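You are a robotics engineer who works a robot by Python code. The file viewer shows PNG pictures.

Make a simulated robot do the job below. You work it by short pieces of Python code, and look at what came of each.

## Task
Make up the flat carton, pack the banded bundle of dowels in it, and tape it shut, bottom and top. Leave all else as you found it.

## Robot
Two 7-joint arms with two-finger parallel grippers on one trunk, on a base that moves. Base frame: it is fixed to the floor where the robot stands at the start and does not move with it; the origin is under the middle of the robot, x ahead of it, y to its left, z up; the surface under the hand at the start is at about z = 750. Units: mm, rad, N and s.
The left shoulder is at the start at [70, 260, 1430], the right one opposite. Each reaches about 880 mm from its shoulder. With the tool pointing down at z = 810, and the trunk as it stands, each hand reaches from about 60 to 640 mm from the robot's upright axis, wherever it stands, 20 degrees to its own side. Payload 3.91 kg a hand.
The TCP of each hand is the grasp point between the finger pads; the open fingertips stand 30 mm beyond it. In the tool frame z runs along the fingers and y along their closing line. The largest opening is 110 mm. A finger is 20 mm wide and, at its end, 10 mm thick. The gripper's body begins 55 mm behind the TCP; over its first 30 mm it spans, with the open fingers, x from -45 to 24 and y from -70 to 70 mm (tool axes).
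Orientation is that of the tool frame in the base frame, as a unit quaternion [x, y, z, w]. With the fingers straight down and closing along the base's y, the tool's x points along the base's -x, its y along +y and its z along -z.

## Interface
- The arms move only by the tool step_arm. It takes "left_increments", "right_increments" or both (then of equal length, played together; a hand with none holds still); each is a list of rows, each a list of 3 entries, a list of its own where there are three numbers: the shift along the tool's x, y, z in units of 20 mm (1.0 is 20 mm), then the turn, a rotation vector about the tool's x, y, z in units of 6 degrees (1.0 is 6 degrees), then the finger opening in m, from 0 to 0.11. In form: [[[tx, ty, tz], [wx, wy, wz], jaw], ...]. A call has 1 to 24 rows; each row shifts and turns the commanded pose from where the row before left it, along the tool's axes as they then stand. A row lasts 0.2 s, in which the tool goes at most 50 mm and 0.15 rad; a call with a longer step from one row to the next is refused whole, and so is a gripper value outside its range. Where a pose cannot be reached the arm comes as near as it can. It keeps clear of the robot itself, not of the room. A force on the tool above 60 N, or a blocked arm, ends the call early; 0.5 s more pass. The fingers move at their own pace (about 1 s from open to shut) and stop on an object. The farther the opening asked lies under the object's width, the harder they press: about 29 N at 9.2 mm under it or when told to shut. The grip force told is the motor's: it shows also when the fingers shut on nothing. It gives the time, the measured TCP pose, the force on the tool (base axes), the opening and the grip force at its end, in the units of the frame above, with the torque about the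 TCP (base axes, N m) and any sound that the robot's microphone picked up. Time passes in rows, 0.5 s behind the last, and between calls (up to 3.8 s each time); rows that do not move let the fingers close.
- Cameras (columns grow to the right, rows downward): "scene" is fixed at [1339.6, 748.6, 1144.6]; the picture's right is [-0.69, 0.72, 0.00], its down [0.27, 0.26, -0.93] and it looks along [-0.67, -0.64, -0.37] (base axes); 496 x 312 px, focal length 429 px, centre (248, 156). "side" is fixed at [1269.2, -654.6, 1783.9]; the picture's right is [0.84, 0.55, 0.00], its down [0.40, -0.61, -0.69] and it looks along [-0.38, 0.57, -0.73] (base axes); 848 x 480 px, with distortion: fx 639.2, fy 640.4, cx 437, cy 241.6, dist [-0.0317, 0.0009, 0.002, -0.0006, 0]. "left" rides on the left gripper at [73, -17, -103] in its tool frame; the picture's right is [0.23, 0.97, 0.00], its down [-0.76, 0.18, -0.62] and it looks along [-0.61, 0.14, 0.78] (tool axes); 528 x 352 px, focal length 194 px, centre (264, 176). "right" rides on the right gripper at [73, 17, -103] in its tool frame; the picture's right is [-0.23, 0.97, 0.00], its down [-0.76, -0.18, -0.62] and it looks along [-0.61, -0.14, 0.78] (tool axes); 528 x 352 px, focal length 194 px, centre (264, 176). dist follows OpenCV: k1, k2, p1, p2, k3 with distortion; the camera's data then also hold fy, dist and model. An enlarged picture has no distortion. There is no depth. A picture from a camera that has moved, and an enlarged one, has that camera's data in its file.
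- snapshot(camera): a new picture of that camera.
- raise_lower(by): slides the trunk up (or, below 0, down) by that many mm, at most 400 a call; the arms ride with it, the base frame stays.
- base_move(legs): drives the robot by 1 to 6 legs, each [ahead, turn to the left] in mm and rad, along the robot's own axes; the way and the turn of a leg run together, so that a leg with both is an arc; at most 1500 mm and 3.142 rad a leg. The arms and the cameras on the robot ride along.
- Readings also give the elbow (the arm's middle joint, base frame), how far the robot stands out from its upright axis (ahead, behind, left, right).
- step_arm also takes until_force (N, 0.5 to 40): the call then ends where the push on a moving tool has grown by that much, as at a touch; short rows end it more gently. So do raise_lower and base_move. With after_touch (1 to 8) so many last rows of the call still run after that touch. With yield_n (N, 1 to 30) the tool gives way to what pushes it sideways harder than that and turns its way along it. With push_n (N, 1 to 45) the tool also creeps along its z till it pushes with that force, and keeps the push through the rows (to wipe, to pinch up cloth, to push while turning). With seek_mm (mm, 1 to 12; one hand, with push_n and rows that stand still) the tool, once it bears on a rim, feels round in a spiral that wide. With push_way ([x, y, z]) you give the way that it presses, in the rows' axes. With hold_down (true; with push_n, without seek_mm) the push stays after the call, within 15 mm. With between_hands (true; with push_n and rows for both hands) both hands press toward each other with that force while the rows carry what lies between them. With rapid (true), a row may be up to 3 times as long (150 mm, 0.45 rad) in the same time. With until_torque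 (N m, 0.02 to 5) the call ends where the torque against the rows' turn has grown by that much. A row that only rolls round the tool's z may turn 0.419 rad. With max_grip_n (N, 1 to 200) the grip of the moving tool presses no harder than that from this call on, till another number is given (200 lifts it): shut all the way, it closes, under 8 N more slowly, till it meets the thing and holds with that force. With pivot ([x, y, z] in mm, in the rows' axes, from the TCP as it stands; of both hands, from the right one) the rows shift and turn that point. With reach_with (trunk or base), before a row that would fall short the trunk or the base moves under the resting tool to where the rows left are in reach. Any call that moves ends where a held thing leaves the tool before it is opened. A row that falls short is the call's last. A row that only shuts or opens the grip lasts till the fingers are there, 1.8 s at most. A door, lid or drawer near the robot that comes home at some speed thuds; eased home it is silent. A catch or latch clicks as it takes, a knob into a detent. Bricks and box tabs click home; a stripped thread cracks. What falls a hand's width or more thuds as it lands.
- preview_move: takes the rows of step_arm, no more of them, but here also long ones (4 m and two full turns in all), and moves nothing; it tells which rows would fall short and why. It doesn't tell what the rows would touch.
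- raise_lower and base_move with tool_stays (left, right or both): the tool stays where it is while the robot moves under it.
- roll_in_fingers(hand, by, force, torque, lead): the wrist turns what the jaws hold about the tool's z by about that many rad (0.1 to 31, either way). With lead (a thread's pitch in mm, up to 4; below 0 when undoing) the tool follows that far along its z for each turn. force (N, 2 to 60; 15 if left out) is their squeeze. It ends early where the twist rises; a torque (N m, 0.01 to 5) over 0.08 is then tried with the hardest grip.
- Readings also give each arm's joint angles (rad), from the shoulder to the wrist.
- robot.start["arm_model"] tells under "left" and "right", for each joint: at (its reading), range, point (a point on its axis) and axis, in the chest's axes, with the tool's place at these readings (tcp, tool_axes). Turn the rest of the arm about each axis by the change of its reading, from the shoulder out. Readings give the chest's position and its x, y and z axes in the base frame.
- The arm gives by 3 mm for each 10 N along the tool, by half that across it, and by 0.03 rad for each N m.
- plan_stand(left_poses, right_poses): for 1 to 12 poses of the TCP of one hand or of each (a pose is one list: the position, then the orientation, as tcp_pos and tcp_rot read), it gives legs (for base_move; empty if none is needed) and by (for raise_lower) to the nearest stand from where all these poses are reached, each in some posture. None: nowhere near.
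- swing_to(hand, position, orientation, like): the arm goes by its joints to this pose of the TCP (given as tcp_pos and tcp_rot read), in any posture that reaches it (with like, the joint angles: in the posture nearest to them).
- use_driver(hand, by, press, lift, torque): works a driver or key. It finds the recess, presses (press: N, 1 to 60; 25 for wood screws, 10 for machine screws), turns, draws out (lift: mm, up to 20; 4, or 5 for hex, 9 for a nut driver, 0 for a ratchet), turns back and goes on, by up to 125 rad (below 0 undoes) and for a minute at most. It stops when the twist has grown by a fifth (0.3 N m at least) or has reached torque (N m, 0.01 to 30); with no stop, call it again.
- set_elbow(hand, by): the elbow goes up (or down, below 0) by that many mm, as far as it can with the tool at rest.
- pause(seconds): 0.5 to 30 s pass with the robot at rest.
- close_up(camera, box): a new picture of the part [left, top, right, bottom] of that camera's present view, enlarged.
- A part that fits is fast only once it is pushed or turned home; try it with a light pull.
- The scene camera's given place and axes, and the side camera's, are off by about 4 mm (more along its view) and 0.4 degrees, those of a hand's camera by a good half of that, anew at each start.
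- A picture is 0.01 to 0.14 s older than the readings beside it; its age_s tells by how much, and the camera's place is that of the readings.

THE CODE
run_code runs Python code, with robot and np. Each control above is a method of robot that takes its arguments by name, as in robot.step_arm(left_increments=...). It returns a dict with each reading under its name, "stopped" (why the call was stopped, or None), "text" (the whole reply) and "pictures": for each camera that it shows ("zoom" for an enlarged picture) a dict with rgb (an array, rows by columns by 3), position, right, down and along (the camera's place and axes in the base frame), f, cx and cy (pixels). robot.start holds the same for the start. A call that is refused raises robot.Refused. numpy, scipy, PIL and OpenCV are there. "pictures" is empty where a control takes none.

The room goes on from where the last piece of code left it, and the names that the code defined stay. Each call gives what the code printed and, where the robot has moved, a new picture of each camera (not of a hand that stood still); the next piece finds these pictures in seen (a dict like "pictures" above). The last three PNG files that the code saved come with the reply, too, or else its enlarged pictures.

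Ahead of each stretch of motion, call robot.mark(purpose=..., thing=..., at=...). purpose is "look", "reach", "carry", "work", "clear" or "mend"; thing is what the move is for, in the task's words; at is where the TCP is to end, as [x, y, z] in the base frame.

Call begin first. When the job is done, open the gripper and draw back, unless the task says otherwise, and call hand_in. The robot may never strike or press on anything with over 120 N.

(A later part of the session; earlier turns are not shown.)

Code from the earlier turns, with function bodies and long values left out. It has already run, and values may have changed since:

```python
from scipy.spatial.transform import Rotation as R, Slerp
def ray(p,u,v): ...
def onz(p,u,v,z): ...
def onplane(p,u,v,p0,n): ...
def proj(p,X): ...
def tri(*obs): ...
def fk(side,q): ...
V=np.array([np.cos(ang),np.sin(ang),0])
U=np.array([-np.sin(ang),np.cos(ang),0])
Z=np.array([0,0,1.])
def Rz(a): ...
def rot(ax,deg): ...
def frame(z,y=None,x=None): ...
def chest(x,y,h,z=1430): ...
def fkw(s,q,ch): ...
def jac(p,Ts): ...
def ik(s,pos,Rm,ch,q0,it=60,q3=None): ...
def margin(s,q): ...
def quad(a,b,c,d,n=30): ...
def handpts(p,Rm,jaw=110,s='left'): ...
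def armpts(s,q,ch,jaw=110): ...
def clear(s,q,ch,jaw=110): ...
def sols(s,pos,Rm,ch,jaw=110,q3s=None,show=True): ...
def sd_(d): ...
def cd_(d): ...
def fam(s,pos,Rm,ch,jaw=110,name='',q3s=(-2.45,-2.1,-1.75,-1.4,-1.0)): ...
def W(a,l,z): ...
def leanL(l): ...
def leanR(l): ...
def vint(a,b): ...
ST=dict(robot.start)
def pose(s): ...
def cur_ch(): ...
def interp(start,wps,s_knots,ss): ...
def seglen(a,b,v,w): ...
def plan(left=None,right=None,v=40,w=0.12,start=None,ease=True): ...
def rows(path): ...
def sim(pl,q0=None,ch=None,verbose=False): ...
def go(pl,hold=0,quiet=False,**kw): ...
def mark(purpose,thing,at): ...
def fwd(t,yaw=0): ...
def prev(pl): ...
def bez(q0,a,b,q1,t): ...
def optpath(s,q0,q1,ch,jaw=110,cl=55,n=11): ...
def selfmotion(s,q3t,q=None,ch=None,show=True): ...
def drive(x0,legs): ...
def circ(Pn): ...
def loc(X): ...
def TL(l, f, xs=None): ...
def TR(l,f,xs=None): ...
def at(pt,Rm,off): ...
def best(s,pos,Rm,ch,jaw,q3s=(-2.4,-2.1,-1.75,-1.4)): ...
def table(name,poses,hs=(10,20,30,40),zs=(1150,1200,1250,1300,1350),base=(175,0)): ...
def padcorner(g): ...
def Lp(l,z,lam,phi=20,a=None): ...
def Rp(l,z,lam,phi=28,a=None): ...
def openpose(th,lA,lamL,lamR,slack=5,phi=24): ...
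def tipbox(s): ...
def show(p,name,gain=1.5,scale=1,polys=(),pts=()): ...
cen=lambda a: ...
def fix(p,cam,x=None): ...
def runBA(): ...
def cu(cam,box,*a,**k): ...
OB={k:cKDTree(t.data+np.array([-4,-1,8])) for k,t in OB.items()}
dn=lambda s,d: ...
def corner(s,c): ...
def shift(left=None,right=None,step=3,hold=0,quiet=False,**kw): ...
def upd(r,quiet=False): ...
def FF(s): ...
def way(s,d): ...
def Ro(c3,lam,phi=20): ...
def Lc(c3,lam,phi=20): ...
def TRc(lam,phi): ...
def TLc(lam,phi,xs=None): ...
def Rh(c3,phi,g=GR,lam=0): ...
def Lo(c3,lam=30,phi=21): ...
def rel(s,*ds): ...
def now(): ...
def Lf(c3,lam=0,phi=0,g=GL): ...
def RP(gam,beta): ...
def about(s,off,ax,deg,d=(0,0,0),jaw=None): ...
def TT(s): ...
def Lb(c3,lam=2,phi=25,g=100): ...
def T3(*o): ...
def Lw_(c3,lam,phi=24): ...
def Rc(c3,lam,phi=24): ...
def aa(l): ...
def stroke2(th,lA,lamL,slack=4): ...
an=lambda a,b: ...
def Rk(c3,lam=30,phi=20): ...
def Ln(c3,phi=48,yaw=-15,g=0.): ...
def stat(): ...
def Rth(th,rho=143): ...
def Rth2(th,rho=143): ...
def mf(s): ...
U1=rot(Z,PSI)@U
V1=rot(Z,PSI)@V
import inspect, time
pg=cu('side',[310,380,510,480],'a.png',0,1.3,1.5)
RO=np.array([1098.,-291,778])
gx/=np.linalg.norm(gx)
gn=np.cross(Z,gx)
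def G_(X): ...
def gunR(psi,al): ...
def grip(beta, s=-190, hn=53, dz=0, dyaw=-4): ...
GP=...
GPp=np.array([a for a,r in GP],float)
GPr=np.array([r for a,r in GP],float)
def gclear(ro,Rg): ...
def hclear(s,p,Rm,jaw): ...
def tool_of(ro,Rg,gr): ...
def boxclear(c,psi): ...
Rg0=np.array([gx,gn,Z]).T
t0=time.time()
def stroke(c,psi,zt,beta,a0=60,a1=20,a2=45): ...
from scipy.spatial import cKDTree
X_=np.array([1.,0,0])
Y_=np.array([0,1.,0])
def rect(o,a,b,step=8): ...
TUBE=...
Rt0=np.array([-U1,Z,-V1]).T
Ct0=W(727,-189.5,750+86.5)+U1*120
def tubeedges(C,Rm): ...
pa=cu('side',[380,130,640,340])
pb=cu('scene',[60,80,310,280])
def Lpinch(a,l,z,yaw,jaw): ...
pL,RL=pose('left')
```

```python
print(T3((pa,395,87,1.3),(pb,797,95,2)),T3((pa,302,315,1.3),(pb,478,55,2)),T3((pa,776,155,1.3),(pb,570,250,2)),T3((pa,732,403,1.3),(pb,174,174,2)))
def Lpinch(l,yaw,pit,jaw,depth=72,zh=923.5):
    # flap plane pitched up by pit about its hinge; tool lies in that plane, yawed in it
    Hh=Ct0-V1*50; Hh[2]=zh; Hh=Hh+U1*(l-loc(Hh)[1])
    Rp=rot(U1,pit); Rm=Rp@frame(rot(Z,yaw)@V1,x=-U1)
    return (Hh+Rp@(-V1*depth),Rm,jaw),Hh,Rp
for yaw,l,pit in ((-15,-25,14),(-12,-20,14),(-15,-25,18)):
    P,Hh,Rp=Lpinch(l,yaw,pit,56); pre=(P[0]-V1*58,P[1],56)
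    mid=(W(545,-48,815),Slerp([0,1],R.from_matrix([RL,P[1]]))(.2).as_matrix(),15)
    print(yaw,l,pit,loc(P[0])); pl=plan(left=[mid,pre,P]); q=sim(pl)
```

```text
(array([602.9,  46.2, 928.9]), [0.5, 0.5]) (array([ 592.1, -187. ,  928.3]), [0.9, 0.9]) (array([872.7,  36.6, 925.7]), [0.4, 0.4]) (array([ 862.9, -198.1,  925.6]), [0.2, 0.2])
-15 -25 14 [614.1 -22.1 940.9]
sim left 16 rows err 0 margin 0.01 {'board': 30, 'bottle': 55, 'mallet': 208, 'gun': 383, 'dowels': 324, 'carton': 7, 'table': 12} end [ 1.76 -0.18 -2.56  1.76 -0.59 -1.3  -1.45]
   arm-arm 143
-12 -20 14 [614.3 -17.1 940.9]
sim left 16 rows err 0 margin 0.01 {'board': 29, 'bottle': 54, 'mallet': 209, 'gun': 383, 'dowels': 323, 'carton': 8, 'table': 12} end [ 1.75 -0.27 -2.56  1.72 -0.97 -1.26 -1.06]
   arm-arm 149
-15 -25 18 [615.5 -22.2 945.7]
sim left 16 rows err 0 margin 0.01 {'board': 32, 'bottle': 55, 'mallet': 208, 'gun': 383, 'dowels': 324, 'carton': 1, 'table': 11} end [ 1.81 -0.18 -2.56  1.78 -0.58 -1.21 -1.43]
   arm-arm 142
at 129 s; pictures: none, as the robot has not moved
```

```python
for zc in (1214,1140):
  for yaw,l,pit in ((-15,-25,14),(0,0,14),(-28,-50,14)):
    P,Hh,Rp=Lpinch(l,yaw,pit,56); pre=(P[0]-V1*52,P[1],56)
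    fam('left',pre[0],pre[1],chest(169,-3,17.8,zc),56,'pre z%d yaw%d'%(zc,yaw),q3s=(-2.2,-1.9,-1.6,-1.3,-1.0,-.6))
print(robot.start['arm_model']['left'])
```

```text
-- pre z1214 yaw-15 left [710. 174. 941.]
    [ 1.57 -0.02 -2.2   1.88 -1.07 -1.51 -1.4 ] m0.37 {'board': 32, 'bottle': 57, 'mallet': 233, 'gun': 442, 'dowels': 375, 'carton': 21, 'table': 143}
    [ 1.    0.22 -1.9   1.85  1.38 -1.1   2.01] m0.08 {'board': 32, 'bottle': 57, 'mallet': 190, 'gun': 442, 'dowels': 375, 'carton': 21, 'table': 133}
    [ 0.79  0.23 -1.6   1.87  1.21 -1.    1.86] m0.25 {'board': 32, 'bottle': 57, 'mallet': 179, 'gun': 442, 'dowels': 375, 'carton': 21, 'table': 135}
    [ 0.58  0.18 -1.3   1.89  1.03 -0.9   1.71] m0.44 {'board': 32, 'bottle': 57, 'mallet': 195, 'gun': 442, 'dowels': 375, 'carton': 21, 'table': 93}
    [ 0.37  0.07 -1.    1.9   0.82 -0.82  1.55] m0.47 {'board': 32, 'bottle': 57, 'mallet': 233, 'gun': 442, 'dowels': 375, 'carton': 21, 'table': 57}
    [ 0.13 -0.19 -0.6   1.92  0.49 -0.73  1.3 ] m0.21 {'board': 32, 'bottle': 57, 'mallet': 233, 'gun': 442, 'dowels': 375, 'carton': 21, 'table': 42}
-- pre z1214 yaw0 left [702. 198. 941.]
    [ 1.45  0.14 -2.2   1.91  0.13 -1.72 -2.65] m0.28 {'board': 30, 'bottle': 52, 'mallet': 216, 'gun': 450, 'dowels': 392, 'carton': 22, 'table': 143}
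    [ 1.31  0.19 -1.9   1.9  -0.48 -1.73 -2.34] m0.27 {'board': 30, 'bottle': 52, 'mallet': 216, 'gun': 450, 'dowels': 392, 'carton': 22, 'table': 143}
    [ 1.14  0.18 -1.6   1.86 -1.07 -1.79 -2.06] m0.22 {'board': 30, 'bottle': 52, 'mallet': 216, 'gun': 450, 'dowels': 392, 'carton': 22, 'table': 143}
    [ 0.35 -0.09 -1.    1.84  1.24 -0.7   1.16] m0.22 {'board': 30, 'bottle': 52, 'mallet': 216, 'gun': 450, 'dowels': 392, 'carton': 22, 'table': 58}
    [ 0.1  -0.35 -0.6   1.88  0.82 -0.55  0.97] m0.05 {'board': 30, 'bottle': 52, 'mallet': 216, 'gun': 450, 'dowels': 392, 'carton': 22, 'table': 59}
-- pre z1214 yaw-28 left [717. 151. 941.]
    [ 1.28  0.25 -2.2   1.86  0.98 -1.02  2.72] m0.29 {'board': 36, 'bottle': 66, 'mallet': 182, 'gun': 415, 'dowels': 363, 'carton': 22, 'table': 141}
    [ 1.08  0.33 -1.9   1.88  0.85 -0.95  2.52] m0.48 {'board': 36, 'bottle': 66, 'mallet': 185, 'gun': 415, 'dowels': 363, 'carton': 22, 'table': 141}
    [ 0.87  0.35 -1.6   1.89  0.7  -0.88  2.35] m0.63 {'board': 36, 'bottle': 66, 'mallet': 182, 'gun': 415, 'dowels': 363, 'carton': 22, 'table': 141}
    [ 0.65  0.31 -1.3   1.89  0.55 -0.83  2.18] m0.62 {'board': 36, 'bottle': 66, 'mallet': 186, 'gun': 415, 'dowels': 363, 'carton': 22, 'table': 116}
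    [ 0.45  0.21 -1.    1.9   0.37 -0.79  2.  ] m0.61 {'board': 36, 'bottle': 66, 'mallet': 198, 'gun': 415, 'dowels': 363, 'carton': 22, 'table': 73}
    [ 0.22 -0.03 -0.6   1.91  0.09 -0.76  1.74] m0.37 {'board': 36, 'bottle': 66, 'mallet': 216, 'gun': 415, 'dowels': 363, 'carton': 22, 'table': 41}
-- pre z1140 yaw-15 left [710. 174. 941.]
    [ 1.65  0.2  -2.2   2.06  0.13 -1.49 -2.64] m0.36 {'board': 32, 'bottle': 57, 'mallet': 231, 'gun': 442, 'dowels': 375, 'carton': 21, 'table': 143}
    [ 1.54  0.22 -1.9   2.04 -0.67 -1.5  -2.13] m0.47 {'board': 32, 'bottle': 57, 'mallet': 233, 'gun': 442, 'dowels': 375, 'carton': 21, 'table': 143}
    [ 1.36  0.16 -1.6   2.   -1.46 -1.55 -1.65] m0.01 {'board': 31, 'bottle': 57, 'mallet': 219, 'gun': 442, 'dowels': 376, 'carton': 21, 'table': 143}
    [ 0.7   0.12 -1.3   2.01  1.3  -1.09  1.42] m0.17 {'board': 32, 'bottle': 57, 'mallet': 140, 'gun': 442, 'dowels': 375, 'carton': 21, 'table': 46}
    [ 0.49 -0.01 -1.    2.02  1.06 -1.01  1.27] m0.40 {'board': 32, 'bottle': 57, 'mallet': 193, 'gun': 442, 'dowels': 375, 'carton': 21, 'table': 3}
    [ 0.22 -0.3  -0.6   2.04  0.69 -0.92  1.03] m0.10 {'board': 32, 'bottle': 57, 'mallet': 233, 'gun': 442, 'dowels': 375, 'carton': 21, 'table': -12}
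-- pre z1140 yaw0 left [702. 198. 941.]
    [ 1.41  0.25 -1.9   2.03  0.02 -1.77 -2.85] m0.16 {'board': 30, 'bottle': 52, 'mallet': 216, 'gun': 450, 'dowels': 392, 'carton': 22, 'table': 143}
    [ 1.24  0.27 -1.6   2.02 -0.46 -1.78 -2.66] m0.23 {'board': 30, 'bottle': 52, 'mallet': 190, 'gun': 450, 'dowels': 392, 'carton': 22, 'table': 143}
    [ 1.06  0.22 -1.3   2.   -0.93 -1.81 -2.49] m0.19 {'board': 30, 'bottle': 52, 'mallet': 148, 'gun': 450, 'dowels': 392, 'carton': 22, 'table': 143}
    [ 0.88  0.11 -1.    1.97 -1.4  -1.88 -2.35] m0.07 {'board': 30, 'bottle': 52, 'mallet': 123, 'gun': 450, 'dowels': 392, 'carton': 22, 'table': 103}
-- pre z1140 yaw-28 left [717. 151. 941.]
    [ 1.5   0.27 -2.2   2.01  0.8  -1.17  2.92] m0.08 {'board': 36, 'bottle': 55, 'mallet': 179, 'gun': 415, 'dowels': 363, 'carton': 22, 'table': 141}
    [ 1.27  0.35 -1.9   2.02  0.72 -1.11  2.68] m0.33 {'board': 36, 'bottle': 62, 'mallet': 173, 'gun': 415, 'dowels': 363, 'carton': 22, 'table': 141}
    [ 1.03  0.37 -1.6   2.02  0.61 -1.07  2.47] m0.49 {'board': 36, 'bottle': 66, 'mallet': 158, 'gun': 415, 'dowels': 363, 'carton': 22, 'table': 141}
    [ 0.8   0.32 -1.3   2.03  0.49 -1.04  2.27] m0.49 {'board': 36, 'bottle': 66, 'mallet': 151, 'gun': 415, 'dowels': 363, 'carton': 22, 'table': 80}
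    [ 0.58  0.21 -1.    2.03  0.35 -1.01  2.06] m0.48 {'board': 36, 'bottle': 66, 'mallet': 164, 'gun': 415, 'dowels': 363, 'carton': 22, 'table': 26}
    [ 0.32 -0.06 -0.6   2.03  0.11 -0.99  1.74] m0.34 {'board': 36, 'bottle': 66, 'mallet': 204, 'gun': 415, 'dowels': 363, 'carton': 22, 'table': -19}
{'at': [0.27681, 0.08081, 0.28397, 1.40726, -0.01588, -1.69524, -0.27908], 'range': [[-1.15192, 2.96706], [-0.40143, 2.56563], [-2.56563, 2.56563], [0.03491, 2.51327], [-1.46608, 1.46608], [-2.00713, 2.00713], [-3.00197, 3.00197]], 'point': [[69.8, 187.6, 0.1], [69.8, 260.0, 0.1], [100.7, 269.2, -108.7], [201.3, 299.2, -353.9], [425.3, 367.3, -355.8], [499.3, 388.5, -346.1], [499.3, 388.5, -401.1]], 'axis': [[0.0, -1.0, -0.0001], [0.9619, 0.0, 0.2734], [-0.2725, -0.0809, 0.9588], [0.2908, -0.9568, 0.0019], [-0.1196, -0.0343, 0.9922], [0.2756, -0.9613, -0.0001], [-0.0002, -0.0001, 1.0]], 'slides': [False, False, False, False, False, False, False], 'tcp': [499.3, 388.5, -536.1], 'tool_axes': [[-1.0, -0.0001, -0.0002], [-0.0001, 1.0, 0.0001], [0.0002, 0.0001, -1.0]]}
at 129 s; pictures: none, as the robot has not moved
```

```python
def Lpinch(l,yaw,pit,jaw,depth=70,zh=924.):
    Hh=Ct0-V1*50; Hh[2]=zh; Hh=Hh+U1*(l-loc(Hh)[1])
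    Rp=rot(U1,pit); Rm=Rp@frame(rot(Z,yaw)@V1,x=U1)
    return (Hh+Rp@(-V1*depth),Rm,jaw),Hh,Rp
def sl(Ra,Rb,t): return Slerp([0,1],R.from_matrix([Ra,Rb]))(t).as_matrix()
for yaw,l,pit in ((-22,-85,6),(-25,-90,3),(-20,-85,8),(-28,-95,2)):
    P,Hh,Rp=Lpinch(l,yaw,pit,44); pre=(P[0]-V1*56,P[1],44)
    mid=(W(545,-70,815),sl(RL,P[1],.2),15)
    print(yaw,l,pit,loc(P[0])); pl=plan(left=[mid,pre,P]); q=sim(pl,verbose=(yaw==-25))
```

```text
-22 -85 6 [611.8 -82.1 931.3]
sim left 17 rows err 0 margin 0.01 {'board': 45, 'bottle': 36, 'mallet': 176, 'gun': 371, 'dowels': 297, 'carton': 10, 'table': 11} end [ 1.27  0.07 -2.27  1.53  1.03 -1.06 -0.35]
   arm-arm 92
-25 -90 3 [611.3 -87.  927.7]
    [740. 136. 787.] [ 1.36 -0.03 -2.21  1.47 -0.43 -0.95 -0.56] 0 {'board': 49, 'bottle': 48, 'mallet': 209, 'gun': 379, 'dowels': 320, 'carton': 10, 'table': 11}
    [722. 128. 799.] [ 1.36  0.01 -2.2   1.58 -0.36 -1.03 -0.51] 0 {'board': 46, 'bottle': 53, 'mallet': 209, 'gun': 378, 'dowels': 334, 'carton': 29, 'table': 23}
    [712. 122. 811.] [ 1.37  0.03 -2.22  1.65 -0.25 -1.08 -0.48] 0 {'board': 49, 'bottle': 56, 'mallet': 210, 'gun': 377, 'dowels': 343, 'carton': 45, 'table': 35}
    [711. 121. 823.] [ 1.39  0.05 -2.26  1.69 -0.12 -1.09 -0.46] 0 {'board': 55, 'bottle': 55, 'mallet': 210, 'gun': 374, 'dowels': 342, 'carton': 54, 'table': 45}
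    [712. 119. 836.] [ 1.42  0.05 -2.31  1.72  0.03 -1.11 -0.45] 0 {'board': 60, 'bottle': 55, 'mallet': 212, 'gun': 371, 'dowels': 341, 'carton': 63, 'table': 56}
    [712. 118. 849.] [ 1.44  0.05 -2.36  1.74  0.18 -1.12 -0.43] 0 {'board': 59, 'bottle': 54, 'mallet': 211, 'gun': 370, 'dowels': 341, 'carton': 69, 'table': 68}
    [713. 117. 862.] [ 1.46  0.04 -2.42  1.76  0.34 -1.14 -0.41] 0 {'board': 56, 'bottle': 53, 'mallet': 206, 'gun': 369, 'dowels': 342, 'carton': 56, 'table': 80}
    [714. 116. 875.] [ 1.48  0.02 -2.48  1.77  0.51 -1.16 -0.4 ] 0 {'board': 54, 'bottle': 48, 'mallet': 202, 'gun': 370, 'dowels': 343, 'carton': 41, 'table': 92}
    [715. 115. 887.] [ 1.49 -0.01 -2.55  1.77  0.68 -1.18 -0.39] 0 {'board': 53, 'bottle': 45, 'mallet': 197, 'gun': 373, 'dowels': 345, 'carton': 28, 'table': 102}
    [716. 114. 899.] [ 1.46 -0.   -2.56  1.76  0.89 -1.18 -0.49] 0 {'board': 53, 'bottle': 43, 'mallet': 189, 'gun': 376, 'dowels': 348, 'carton': 20, 'table': 108}
    [718. 114. 909.] [ 1.42 -0.01 -2.55  1.74  1.08 -1.18 -0.57] 0 {'board': 54, 'bottle': 41, 'mallet': 183, 'gun': 380, 'dowels': 348, 'carton': 18, 'table': 112}
    [719. 113. 917.] [ 1.39 -0.02 -2.56  1.72  1.24 -1.17 -0.62] 0 {'board': 55, 'bottle': 41, 'mallet': 181, 'gun': 384, 'dowels': 347, 'carton': 21, 'table': 115}
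    [721. 112. 923.] [ 1.35 -0.03 -2.56  1.68  1.38 -1.16 -0.65] 0 {'board': 55, 'bottle': 41, 'mallet': 180, 'gun': 382, 'dowels': 346, 'carton': 26, 'table': 116}
    [724. 112. 927.] [ 1.28 -0.02 -2.49  1.64  1.46 -1.11 -0.69] 0 {'board': 52, 'bottle': 42, 'mallet': 183, 'gun': 379, 'dowels': 343, 'carton': 24, 'table': 105}
    [729. 112. 928.] [ 1.23 -0.   -2.42  1.6   1.46 -1.06 -0.68] 0 {'board': 50, 'bottle': 42, 'mallet': 185, 'gun': 375, 'dowels': 338, 'carton': 20, 'table': 97}
    [761. 122. 928.] [ 1.28  0.02 -2.4   1.53  1.22 -1.05 -0.43] 0 {'board': 58, 'bottle': 37, 'mallet': 168, 'gun': 368, 'dowels': 309, 'carton': 16, 'table': 111}
    [779. 128. 928.] [ 1.29  0.04 -2.36  1.49  1.09 -1.01 -0.32] 0 {'board': 63, 'bottle': 27, 'mallet': 164, 'gun': 365, 'dowels': 293, 'carton': 16, 'table': 114}
sim left 17 rows err 0 margin 0.01 {'board': 46, 'bottle': 27, 'mallet': 164, 'gun': 365, 'dowels': 293, 'carton': 10, 'table': 11} end [ 1.29  0.04 -2.36  1.49  1.09 -1.01 -0.32]
   arm-arm 89
-20 -85 8 [612.1 -82.1 933.7]
sim left 17 rows err 0 margin 0.01 {'board': 43, 'bottle': 43, 'mallet': 186, 'gun': 371, 'dowels': 298, 'carton': 9, 'table': 11} end [ 1.25  0.09 -2.18  1.56  0.98 -1.09 -0.39]
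   arm-arm 91
-28 -95 2 [611.  -92.  926.4]
sim left 16 rows err 0 margin 0.01 {'board': 47, 'bottle': 17, 'mallet': 158, 'gun': 359, 'dowels': 290, 'carton': 10, 'table': 12} end [ 1.34  0.   -2.47  1.47  1.09 -1.   -0.22]
   arm-arm 85
at 129 s; pictures: none, as the robot has not moved
```

```python
def ikc(s,p,Rm,ch,q):
    q2,e=ik(s,p,Rm,ch,q)
    if q2[2]<-2.22:
        q3_,e3=ik(s,p,Rm,ch,q,q3=-2.22)
        if e3<1: return q3_,e3
    return q2,e
src=inspect.getsource(sim).replace('q,e=ik(s,p,Rm,ch,q)','q,e=ikc(s,p,Rm,ch,q)'); exec(src); SIMSRC=src
P,Hh,Rp=Lpinch(-85,-24,7,44); pre=(P[0]-V1*56,P[1],44)
mid=(W(552,-72,808),sl(RL,P[1],.15),10)
plA=plan(left=[mid,pre,P],start={'left':(pL-4.8*Z,RL,0)}); qA=sim(plA); prev(plA)
# relation tool->tube with the flap at its 2 deg set
P2,_,_=Lpinch(-85,-24,2,0)
relR=P2[1].T@Rt0; relp=P2[1].T@(Ct0-P2[0])
CB=np.array([812.,172,886]); YAW=-5; RtF=rot(Z,YAW)
RF=RtF@relR.T; pF=CB-RF@relp; print('final tool',pF,RF.round(2))
def tube_at(p,Rm): return p+Rm@relp+TUBE@(Rm@relR).T
wps=[]
for t in (0.0,.15,.3,.5,.7,.85,1):
    Rm=sl(P[1],RF,t); c=Ct0*(1-t)+CB*t; p=c-Rm@relp
    p[2]+= 750+(26 if t<1 else 16)-tube_at(p,Rm)[:,2].min(); wps.append((p,Rm,0))
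    T_=tube_at(p,Rm); print(t,p.round(),{k:round(OB[k].query(T_)[0].min()) for k in OB if k!='carton'})
oc=OB.pop('carton')
plB=plan(left=wps,start={'left':(P[0],P[1],0)}); qB=sim(plB,q0={'left':qA['left'],'right':ST['right_joint angles']},verbose=True)
OB['carton']=oc
```

```text
sim left 17 rows err 0 margin 0.17 {'board': 42, 'bottle': 37, 'mallet': 175, 'gun': 368, 'dowels': 297, 'carton': 7, 'table': 8} end [ 1.2   0.13 -2.12  1.56  0.94 -0.97 -0.43]
   arm-arm 91
preview: every row is in reach
final tool [ 837.272  260.075 1005.957] [[-0.91  0.09  0.4 ]
 [ 0.07  1.   -0.07]
 [-0.41 -0.03 -0.91]]
0.0 [785. 136. 973.] {'board': 141, 'bottle': 63, 'mallet': 125, 'gun': 269, 'dowels': 61}
0.15 [ 797.  141. 1031.] {'board': 154, 'bottle': 65, 'mallet': 131, 'gun': 261, 'dowels': 72}
0.3 [ 810.  153. 1075.] {'board': 137, 'bottle': 85, 'mallet': 122, 'gun': 267, 'dowels': 85}
0.5 [ 826.  179. 1106.] {'board': 93, 'bottle': 101, 'mallet': 107, 'gun': 281, 'dowels': 106}
0.7 [ 837.  210. 1102.] {'board': 70, 'bottle': 94, 'mallet': 81, 'gun': 284, 'dowels': 125}
0.85 [ 840.  236. 1076.] {'board': 69, 'bottle': 73, 'mallet': 97, 'gun': 281, 'dowels': 141}
1 [ 837.  260. 1022.] {'board': 76, 'bottle': 46, 'mallet': 141, 'gun': 276, 'dowels': 158}
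    [782. 134. 955.] [ 1.24  0.15 -2.09  1.61  0.9  -0.99 -0.41] 0 {'board': 66, 'bottle': 37, 'mallet': 187, 'gun': 384, 'dowels': 308, 'table': 147}
    [788. 137. 987.] [ 1.28  0.18 -1.99  1.67  0.77 -1.06 -0.34] 0 {'board': 66, 'bottle': 37, 'mallet': 214, 'gun': 396, 'dowels': 319, 'table': 181}
    [ 793.  139. 1012.] [ 1.26  0.2  -1.81  1.72  0.55 -1.15 -0.23] 0 {'board': 64, 'bottle': 52, 'mallet': 240, 'gun': 408, 'dowels': 329, 'table': 211}
    [ 798.  142. 1034.] [ 1.19  0.21 -1.57  1.74  0.31 -1.22 -0.15] 0 {'board': 72, 'bottle': 73, 'mallet': 240, 'gun': 420, 'dowels': 338, 'table': 239}
    [ 803.  146. 1055.] [ 1.1   0.17 -1.31  1.74  0.1  -1.29 -0.12] 0 {'board': 90, 'bottle': 83, 'mallet': 216, 'gun': 433, 'dowels': 348, 'table': 239}
    [ 809.  152. 1072.] [ 1.01  0.1  -1.07  1.72 -0.04 -1.37 -0.15] 0 {'board': 106, 'bottle': 85, 'mallet': 199, 'gun': 445, 'dowels': 357, 'table': 216}
    [ 814.  159. 1086.] [ 0.96  0.02 -0.9   1.69 -0.1  -1.44 -0.18] 0 {'board': 121, 'bottle': 85, 'mallet': 192, 'gun': 456, 'dowels': 364, 'table': 203}
    [ 820.  167. 1098.] [ 0.94 -0.06 -0.76  1.65 -0.13 -1.51 -0.22] 0 {'board': 139, 'bottle': 85, 'mallet': 194, 'gun': 468, 'dowels': 371, 'table': 198}
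    [ 825.  175. 1106.] [ 0.94 -0.12 -0.66  1.61 -0.12 -1.58 -0.24] 0 {'board': 155, 'bottle': 82, 'mallet': 201, 'gun': 477, 'dowels': 376, 'table': 199}
    [ 829.  185. 1106.] [ 0.95 -0.16 -0.58  1.56 -0.11 -1.63 -0.24] 0 {'board': 169, 'bottle': 80, 'mallet': 208, 'gun': 483, 'dowels': 376, 'table': 203}
    [ 833.  195. 1105.] [ 0.96 -0.2  -0.5   1.51 -0.09 -1.67 -0.24] 0 {'board': 178, 'bottle': 79, 'mallet': 214, 'gun': 489, 'dowels': 376, 'table': 207}
    [ 836.  205. 1103.] [ 0.98 -0.23 -0.43  1.46 -0.06 -1.71 -0.24] 0 {'board': 181, 'bottle': 79, 'mallet': 221, 'gun': 495, 'dowels': 376, 'table': 214}
    [ 838.  216. 1100.] [ 0.99 -0.25 -0.37  1.4  -0.03 -1.75 -0.23] 0 {'board': 185, 'bottle': 81, 'mallet': 228, 'gun': 500, 'dowels': 376, 'table': 220}
    [ 840.  227. 1088.] [ 1.   -0.27 -0.31  1.35 -0.   -1.77 -0.21] 0 {'board': 187, 'bottle': 82, 'mallet': 232, 'gun': 502, 'dowels': 371, 'table': 223}
    [ 840.  237. 1073.] [ 1.   -0.27 -0.25  1.31  0.03 -1.79 -0.2 ] 0 {'board': 189, 'bottle': 82, 'mallet': 234, 'gun': 503, 'dowels': 366, 'table': 224}
    [ 839.  248. 1054.] [ 1.   -0.28 -0.2   1.26  0.06 -1.79 -0.19] 0 {'board': 191, 'bottle': 82, 'mallet': 234, 'gun': 502, 'dowels': 359, 'table': 222}
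    [ 838.  256. 1033.] [ 0.98 -0.28 -0.15  1.22  0.08 -1.79 -0.18] 0 {'board': 192, 'bottle': 82, 'mallet': 233, 'gun': 500, 'dowels': 352, 'table': 219}
    [ 837.  260. 1022.] [ 0.98 -0.28 -0.12  1.2   0.09 -1.79 -0.17] 0 {'board': 192, 'bottle': 80, 'mallet': 233, 'gun': 499, 'dowels': 348, 'table': 217}
sim left 18 rows err 0 margin 0.12 {'board': 64, 'bottle': 37, 'mallet': 187, 'gun': 384, 'dowels': 308, 'table': 147} end [ 0.98 -0.28 -0.12  1.2   0.09 -1.79 -0.17]
   arm-arm 83
at 129 s; pictures: scene, side
```

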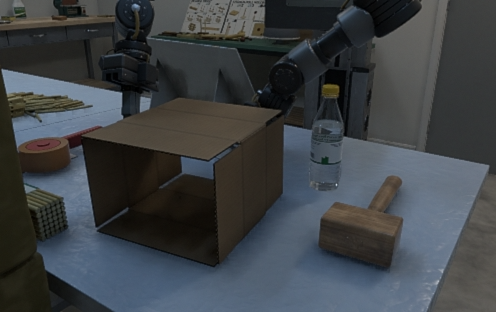

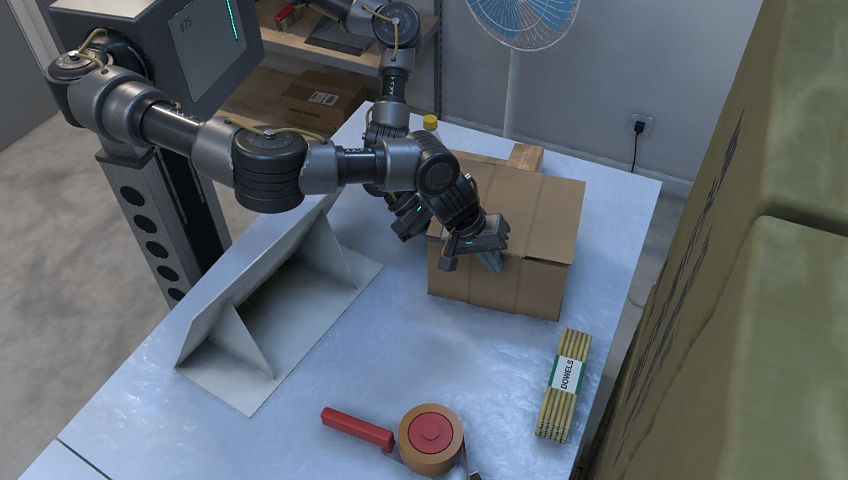

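```python
mark('reach','carton',P[0])
plA=plan(left=[mid,pre],start={'left':(pL-4.8*Z,RL,0)})
r=go(plA); now(); stat()
pa=cu('side',[380,130,640,340]); show(pa,'a.png',1.3,1.3,polys=tubeedges(Ct0,Rt0))
pb=cu('scene',[60,60,310,280]); show(pb,'b.png',1.5,2,polys=tubeedges(Ct0,Rt0))
```

```text
l [728.1 116.1 931.8] F [-0.1  0.9  0.4] T [-0.02 -0.03 -0.01] gap 44.9 0.0 q [ 1.08  0.13 -2.06  1.71  1.22 -0.98 -0.82]
r [924.1  46.9 918.9] F [ 0.6 -0.4 -0.1] T [ 0.   -0.01  0.02] gap 0.0 0.2 q [ 1.57  0.33 -1.82  1.06 -0.93 -0.03  0.71]
   err l [ 3.6 -0.1 -0.7] 0.9 deg
{'left': {'board': 51, 'bottle': 44, 'mallet': 186, 'gun': 380, 'dowels': 342, 'carton': 21, 'table': 114}, 'right': {'board': 137, 'bottle': 318, 'mallet': 387, 'gun': 226, 'dowels': 161, 'carton': 11, 'table': 137}}
   L [ 581.4 -103.4  928.5] [0.2 0.9 0.4]  R [ 722.3 -198.4  889.4] [ 0.4 -0.6 -0.1]
at 133 s; pictures: scene, left, side, a.png, b.png
```

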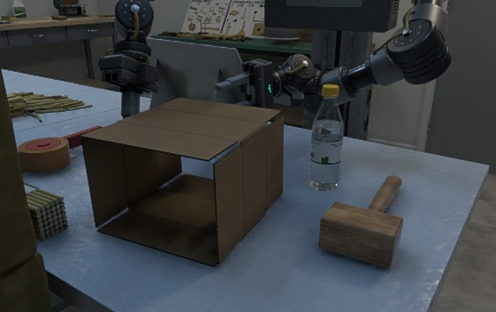

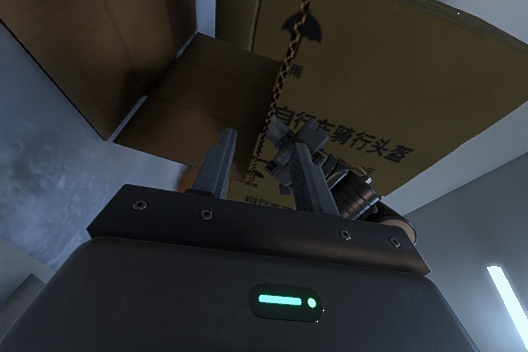

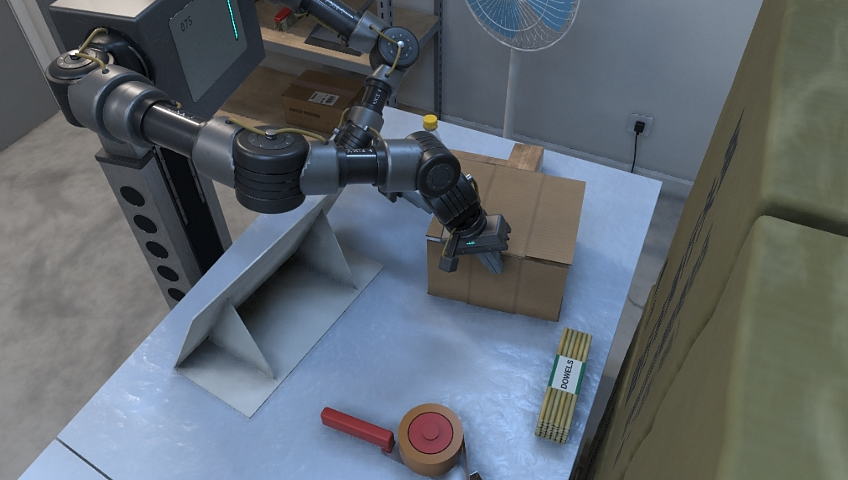

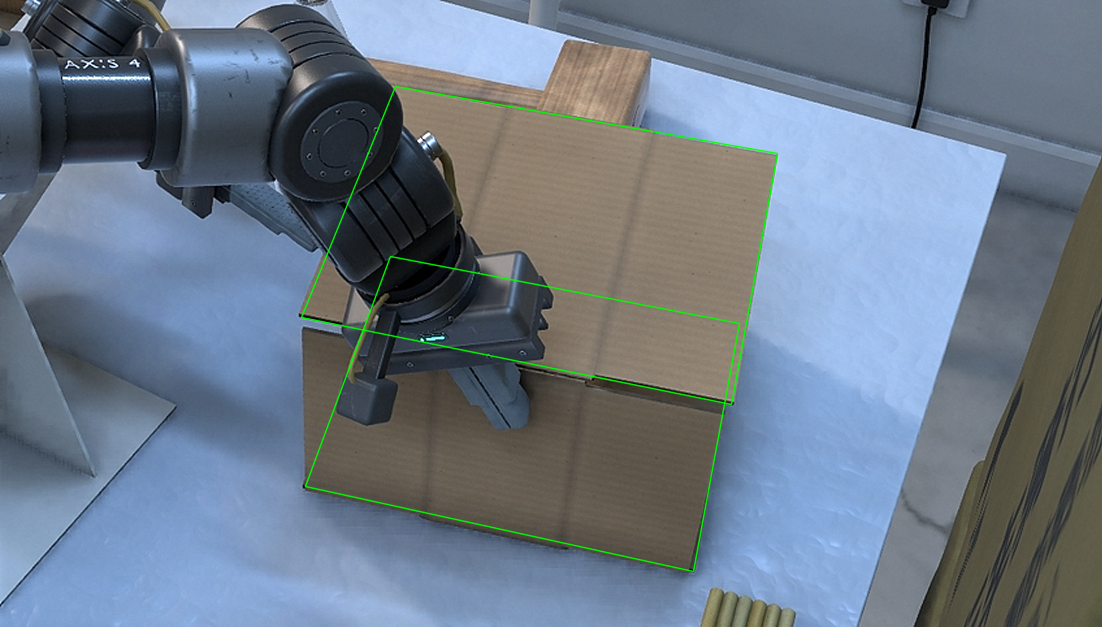

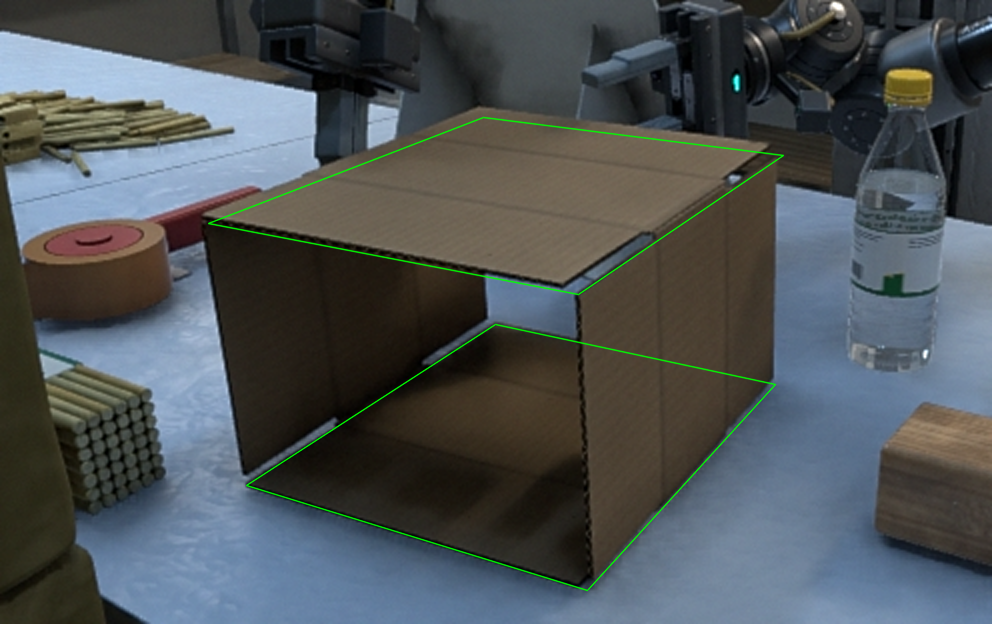

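```python
r=go(plan(left=[(P[0],P[1],36)],v=25),quiet=True)
r=go({'left':[(*pose('left'),36),(*pose('left'),0)]}); stat()
def Rfw(tilt,yaw=0,lean=0):  # camera forward, tilted forward by tilt; lean>0: hand leans to the right
    return rot(Z,yaw)@rot(Y_,-tilt)@rot(X_,lean)@frame(-Z,x=X_)
def Rbk(tilt,yaw=0,lean=0):  # camera toward the robot
    return rot(Z,yaw)@rot(Y_,-tilt)@rot(X_,lean)@frame(-Z,x=-X_)
pR,RR=pose('right')
Rw=Rfw(25,YAW,5)
wr=[(pR+np.array([0,-45,15]),RR,0),(np.array([915,-40,980]),sl(RR,Rw,.15),5),(np.array([912,-55,1020]),sl(RR,Rw,.3),10),(np.array([912,-55,1050]),sl(RR,Rw,.5),20),(np.array([915,-45,1070]),sl(RR,Rw,.7),30),(np.array([920,-30,1078]),sl(RR,Rw,.85),40),(np.array([925,-10,1080]),Rw,50)]
oc=OB.pop('carton')
plB=plan(left=wps,right=wr); qB=sim(plB); prev(plB)
for a,b in zip(plB['left'],plB['right']):
    H_=handpts(b[0],b[1],b[2],'right')+[(b[0]-190*b[1][:,2],48)]; t_=cKDTree(tube_at(a[0],a[1]))
    print(round(min(t_.query(x)[0]-r_ for x,r_ in H_)),round(t_.data[:,2].min()),end=' | ')
```

```text
l [775.4 135.8 932.7] F [-0.3  0.2  1.9] T [ 0.01 -0.29  0.01] gap 3.0 28.8 q [ 1.1   0.17 -1.98  1.57  0.93 -0.89 -0.57]
r [923.8  47.  919.3] F [0.2 0.6 0.4] T [ 0.03 -0.02  0.02] gap 0.0 0.0 q [ 1.57  0.33 -1.82  1.06 -0.93 -0.03  0.71]
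  | left_mean force: [-0.18, 0.28, 0.95] / right_mean force: [0.14, -0.09, 0.08]
   err l [-1.3  0.8  0.7] 0.5 deg
   L [ 632.8 -101.1  930.1] [-0.2  0.3  1.9]  R [ 722.1 -198.3  889.8] [0.4 0.5 0.4]
sim left 18 rows err 0 margin 0.12 {'board': 64, 'bottle': 42, 'mallet': 182, 'gun': 384, 'dowels': 308, 'table': 143} end [ 0.98 -0.28 -0.17  1.19  0.22 -1.79 -0.27]
sim right 18 rows err 0 margin 0.30 {'board': 142, 'bottle': 335, 'mallet': 409, 'gun': 213, 'dowels': 167, 'table': 145} end [ 1.98  0.31 -2.08  1.22 -1.14  0.1  -0.27]
   arm-arm 109
preview: every row is in reach
13 737 | 33 756 | 48 776 | 60 777 | 68 776 | 74 776 | 78 776 | 78 776 | 75 777 | 72 777 | 71 774 | 66 772 | 56 774 | 47 777 | 43 777 | 42 776 | 47 773 | 50 769 | 54 766 |
at 135 s; pictures: scene, left, side
```

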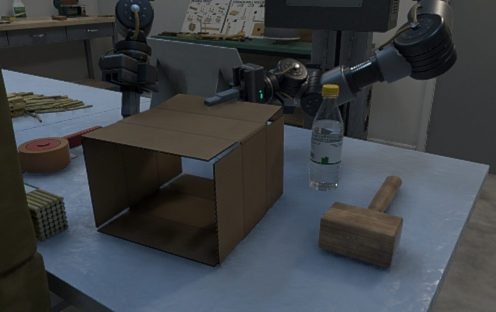

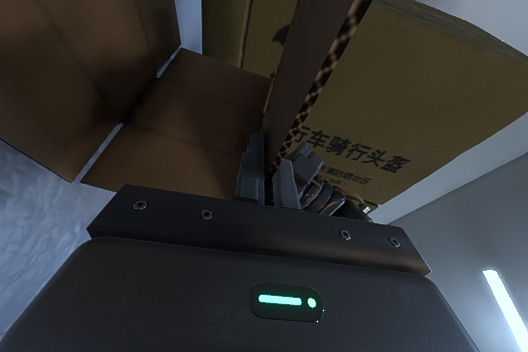

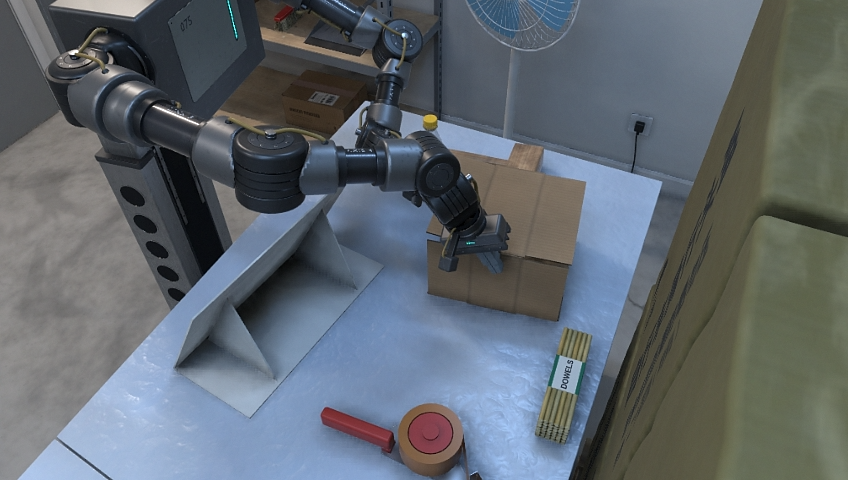

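```python
mark('carry','carton',pF)
r=go(plB); now()
pl_,Rl_=pose('left'); Cc=pl_+Rl_@relp; Rc_=Rl_@relR
pa=cu('side',[340,90,620,320]); show(pa,'a.png',1.3,1.3,polys=tubeedges(Cc,Rc_))
pb=cu('scene',[100,20,380,260]); show(pb,'b.png',1.5,2,polys=tubeedges(Cc,Rc_))
```

```text
l [ 839.3  259.9 1021.4] F [-0.6  0.8 -1.4] T [ 0.09 -0.02  0.04] gap 3.0 29.0 q [ 1.05 -0.28 -0.32  1.06  0.83 -1.78 -0.74]
r [ 925.1   -9.1 1080.4] F [0.6 0.2 0.2] T [0.01 0.   0.01] gap 51.3 0.0 q [ 1.98  0.3  -2.07  1.22 -1.15  0.1  -0.27]
   err l [ 2.  -0.2 -0.6] 0.5 deg
   err r [0.1 0.9 0.4] 0.3 deg
{'left': {'board': 177, 'bottle': 86, 'mallet': 240, 'gun': 496, 'dowels': 344, 'table': 239}, 'right': {'board': 240, 'bottle': 380, 'mallet': 481, 'gun': 293, 'dowels': 285, 'table': 299}}
at 141 s; pictures: scene, right, left, side, a.png, b.png
```

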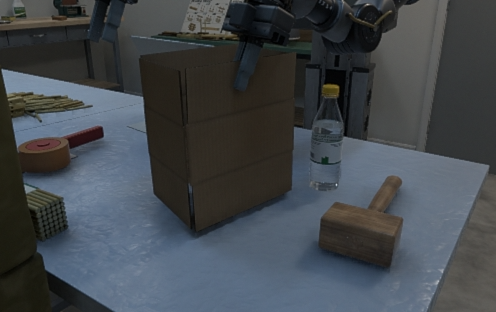

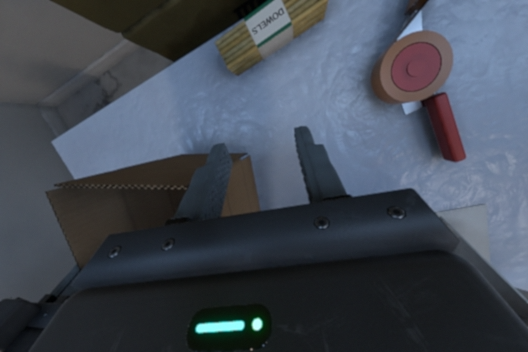

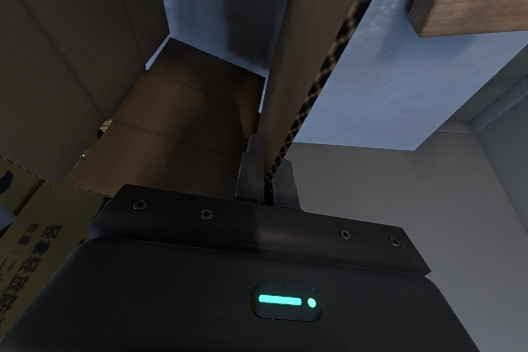

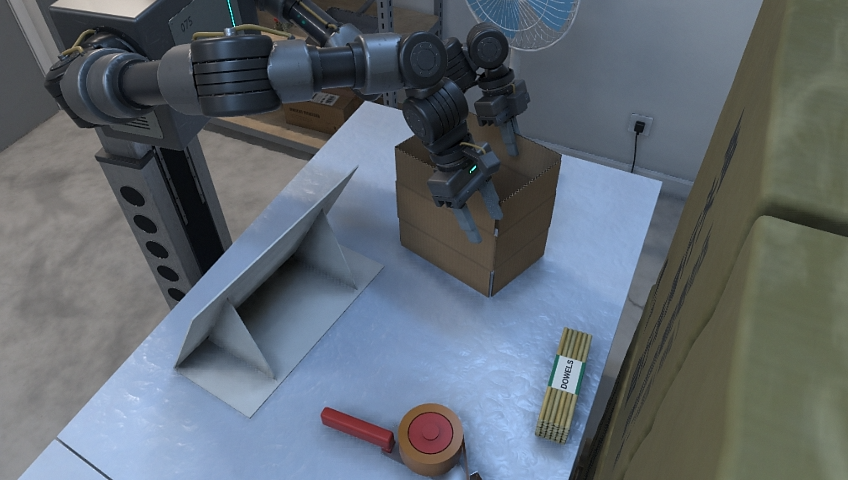

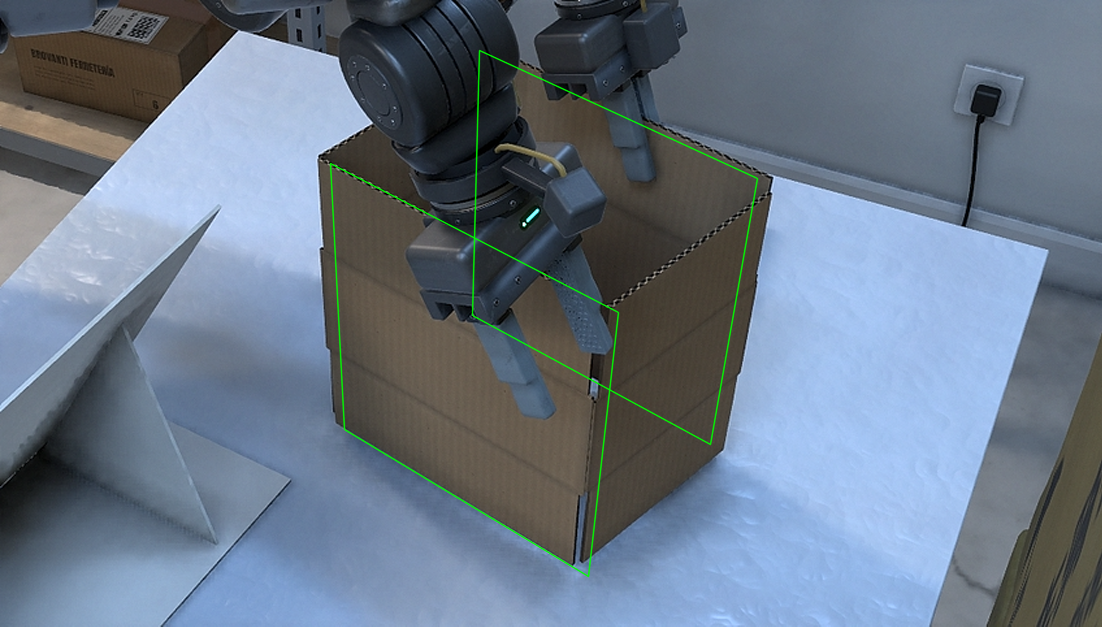

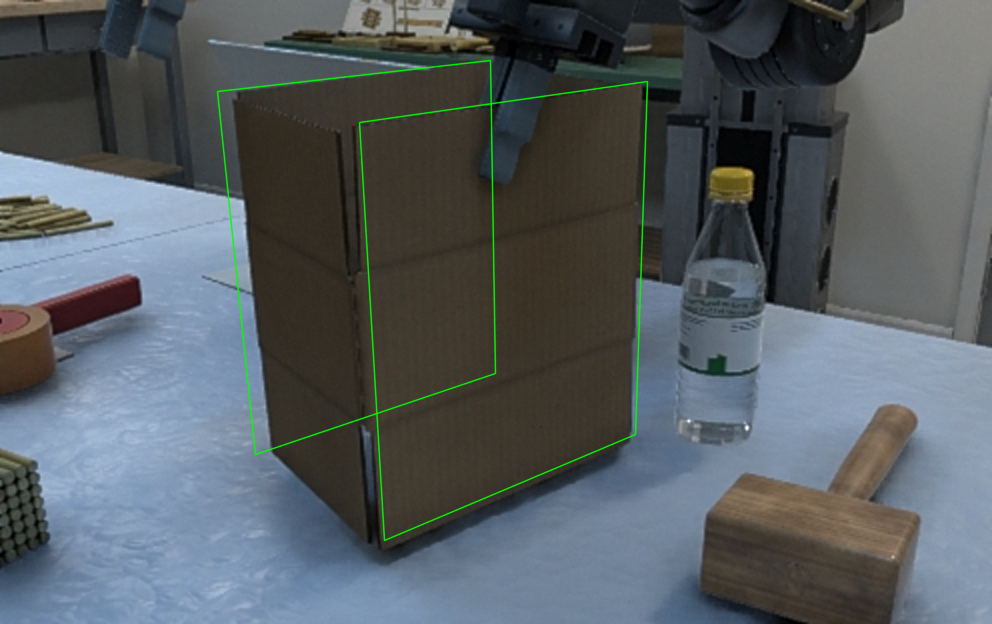

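```python
gR1=cu('right',[360,0,480,170],'c.png',0,1.2,2); dR1=cu('right',[200,0,340,90])
r=shift(left=[0,0,-17],step=4,until_force=2.0)
pl_,Rl_=pose('left'); Cc=pl_+Rl_@relp; Rc_=Rl_@relR
pa=cu('side',[340,90,620,320]); show(pa,'a.png',1.3,1.5)
pb=cu('scene',[100,20,380,260]); show(pb,'b.png',1.7,2.5)
```

```text
l [ 838.8  258.8 1006.9] F [ 0.1 -1.  -0.9] T [ 0.08 -0.05 -0.01] gap 3.0 28.4 q [ 1.03 -0.29 -0.31  1.07  0.83 -1.76 -0.74]
r [ 925.1   -8.8 1080.3] F [ 0.7 -0.1  1. ] T [-0.01  0.01 -0.02] gap 51.3 0.0 q [ 1.98  0.3  -2.07  1.22 -1.15  0.1  -0.27]
  | stopped in row 5 (left hand): the force on the tool changed by as much as was asked; the commanded pose now lies on the row's line, as far along as the tool got
STOPPED stopped in row 5 (left hand): the force on the tool changed by as much as was asked; the commanded pose now lies on the row's line, as far along as the tool got
at 142 s; pictures: scene, left, side, c.png, a.png, b.png
```

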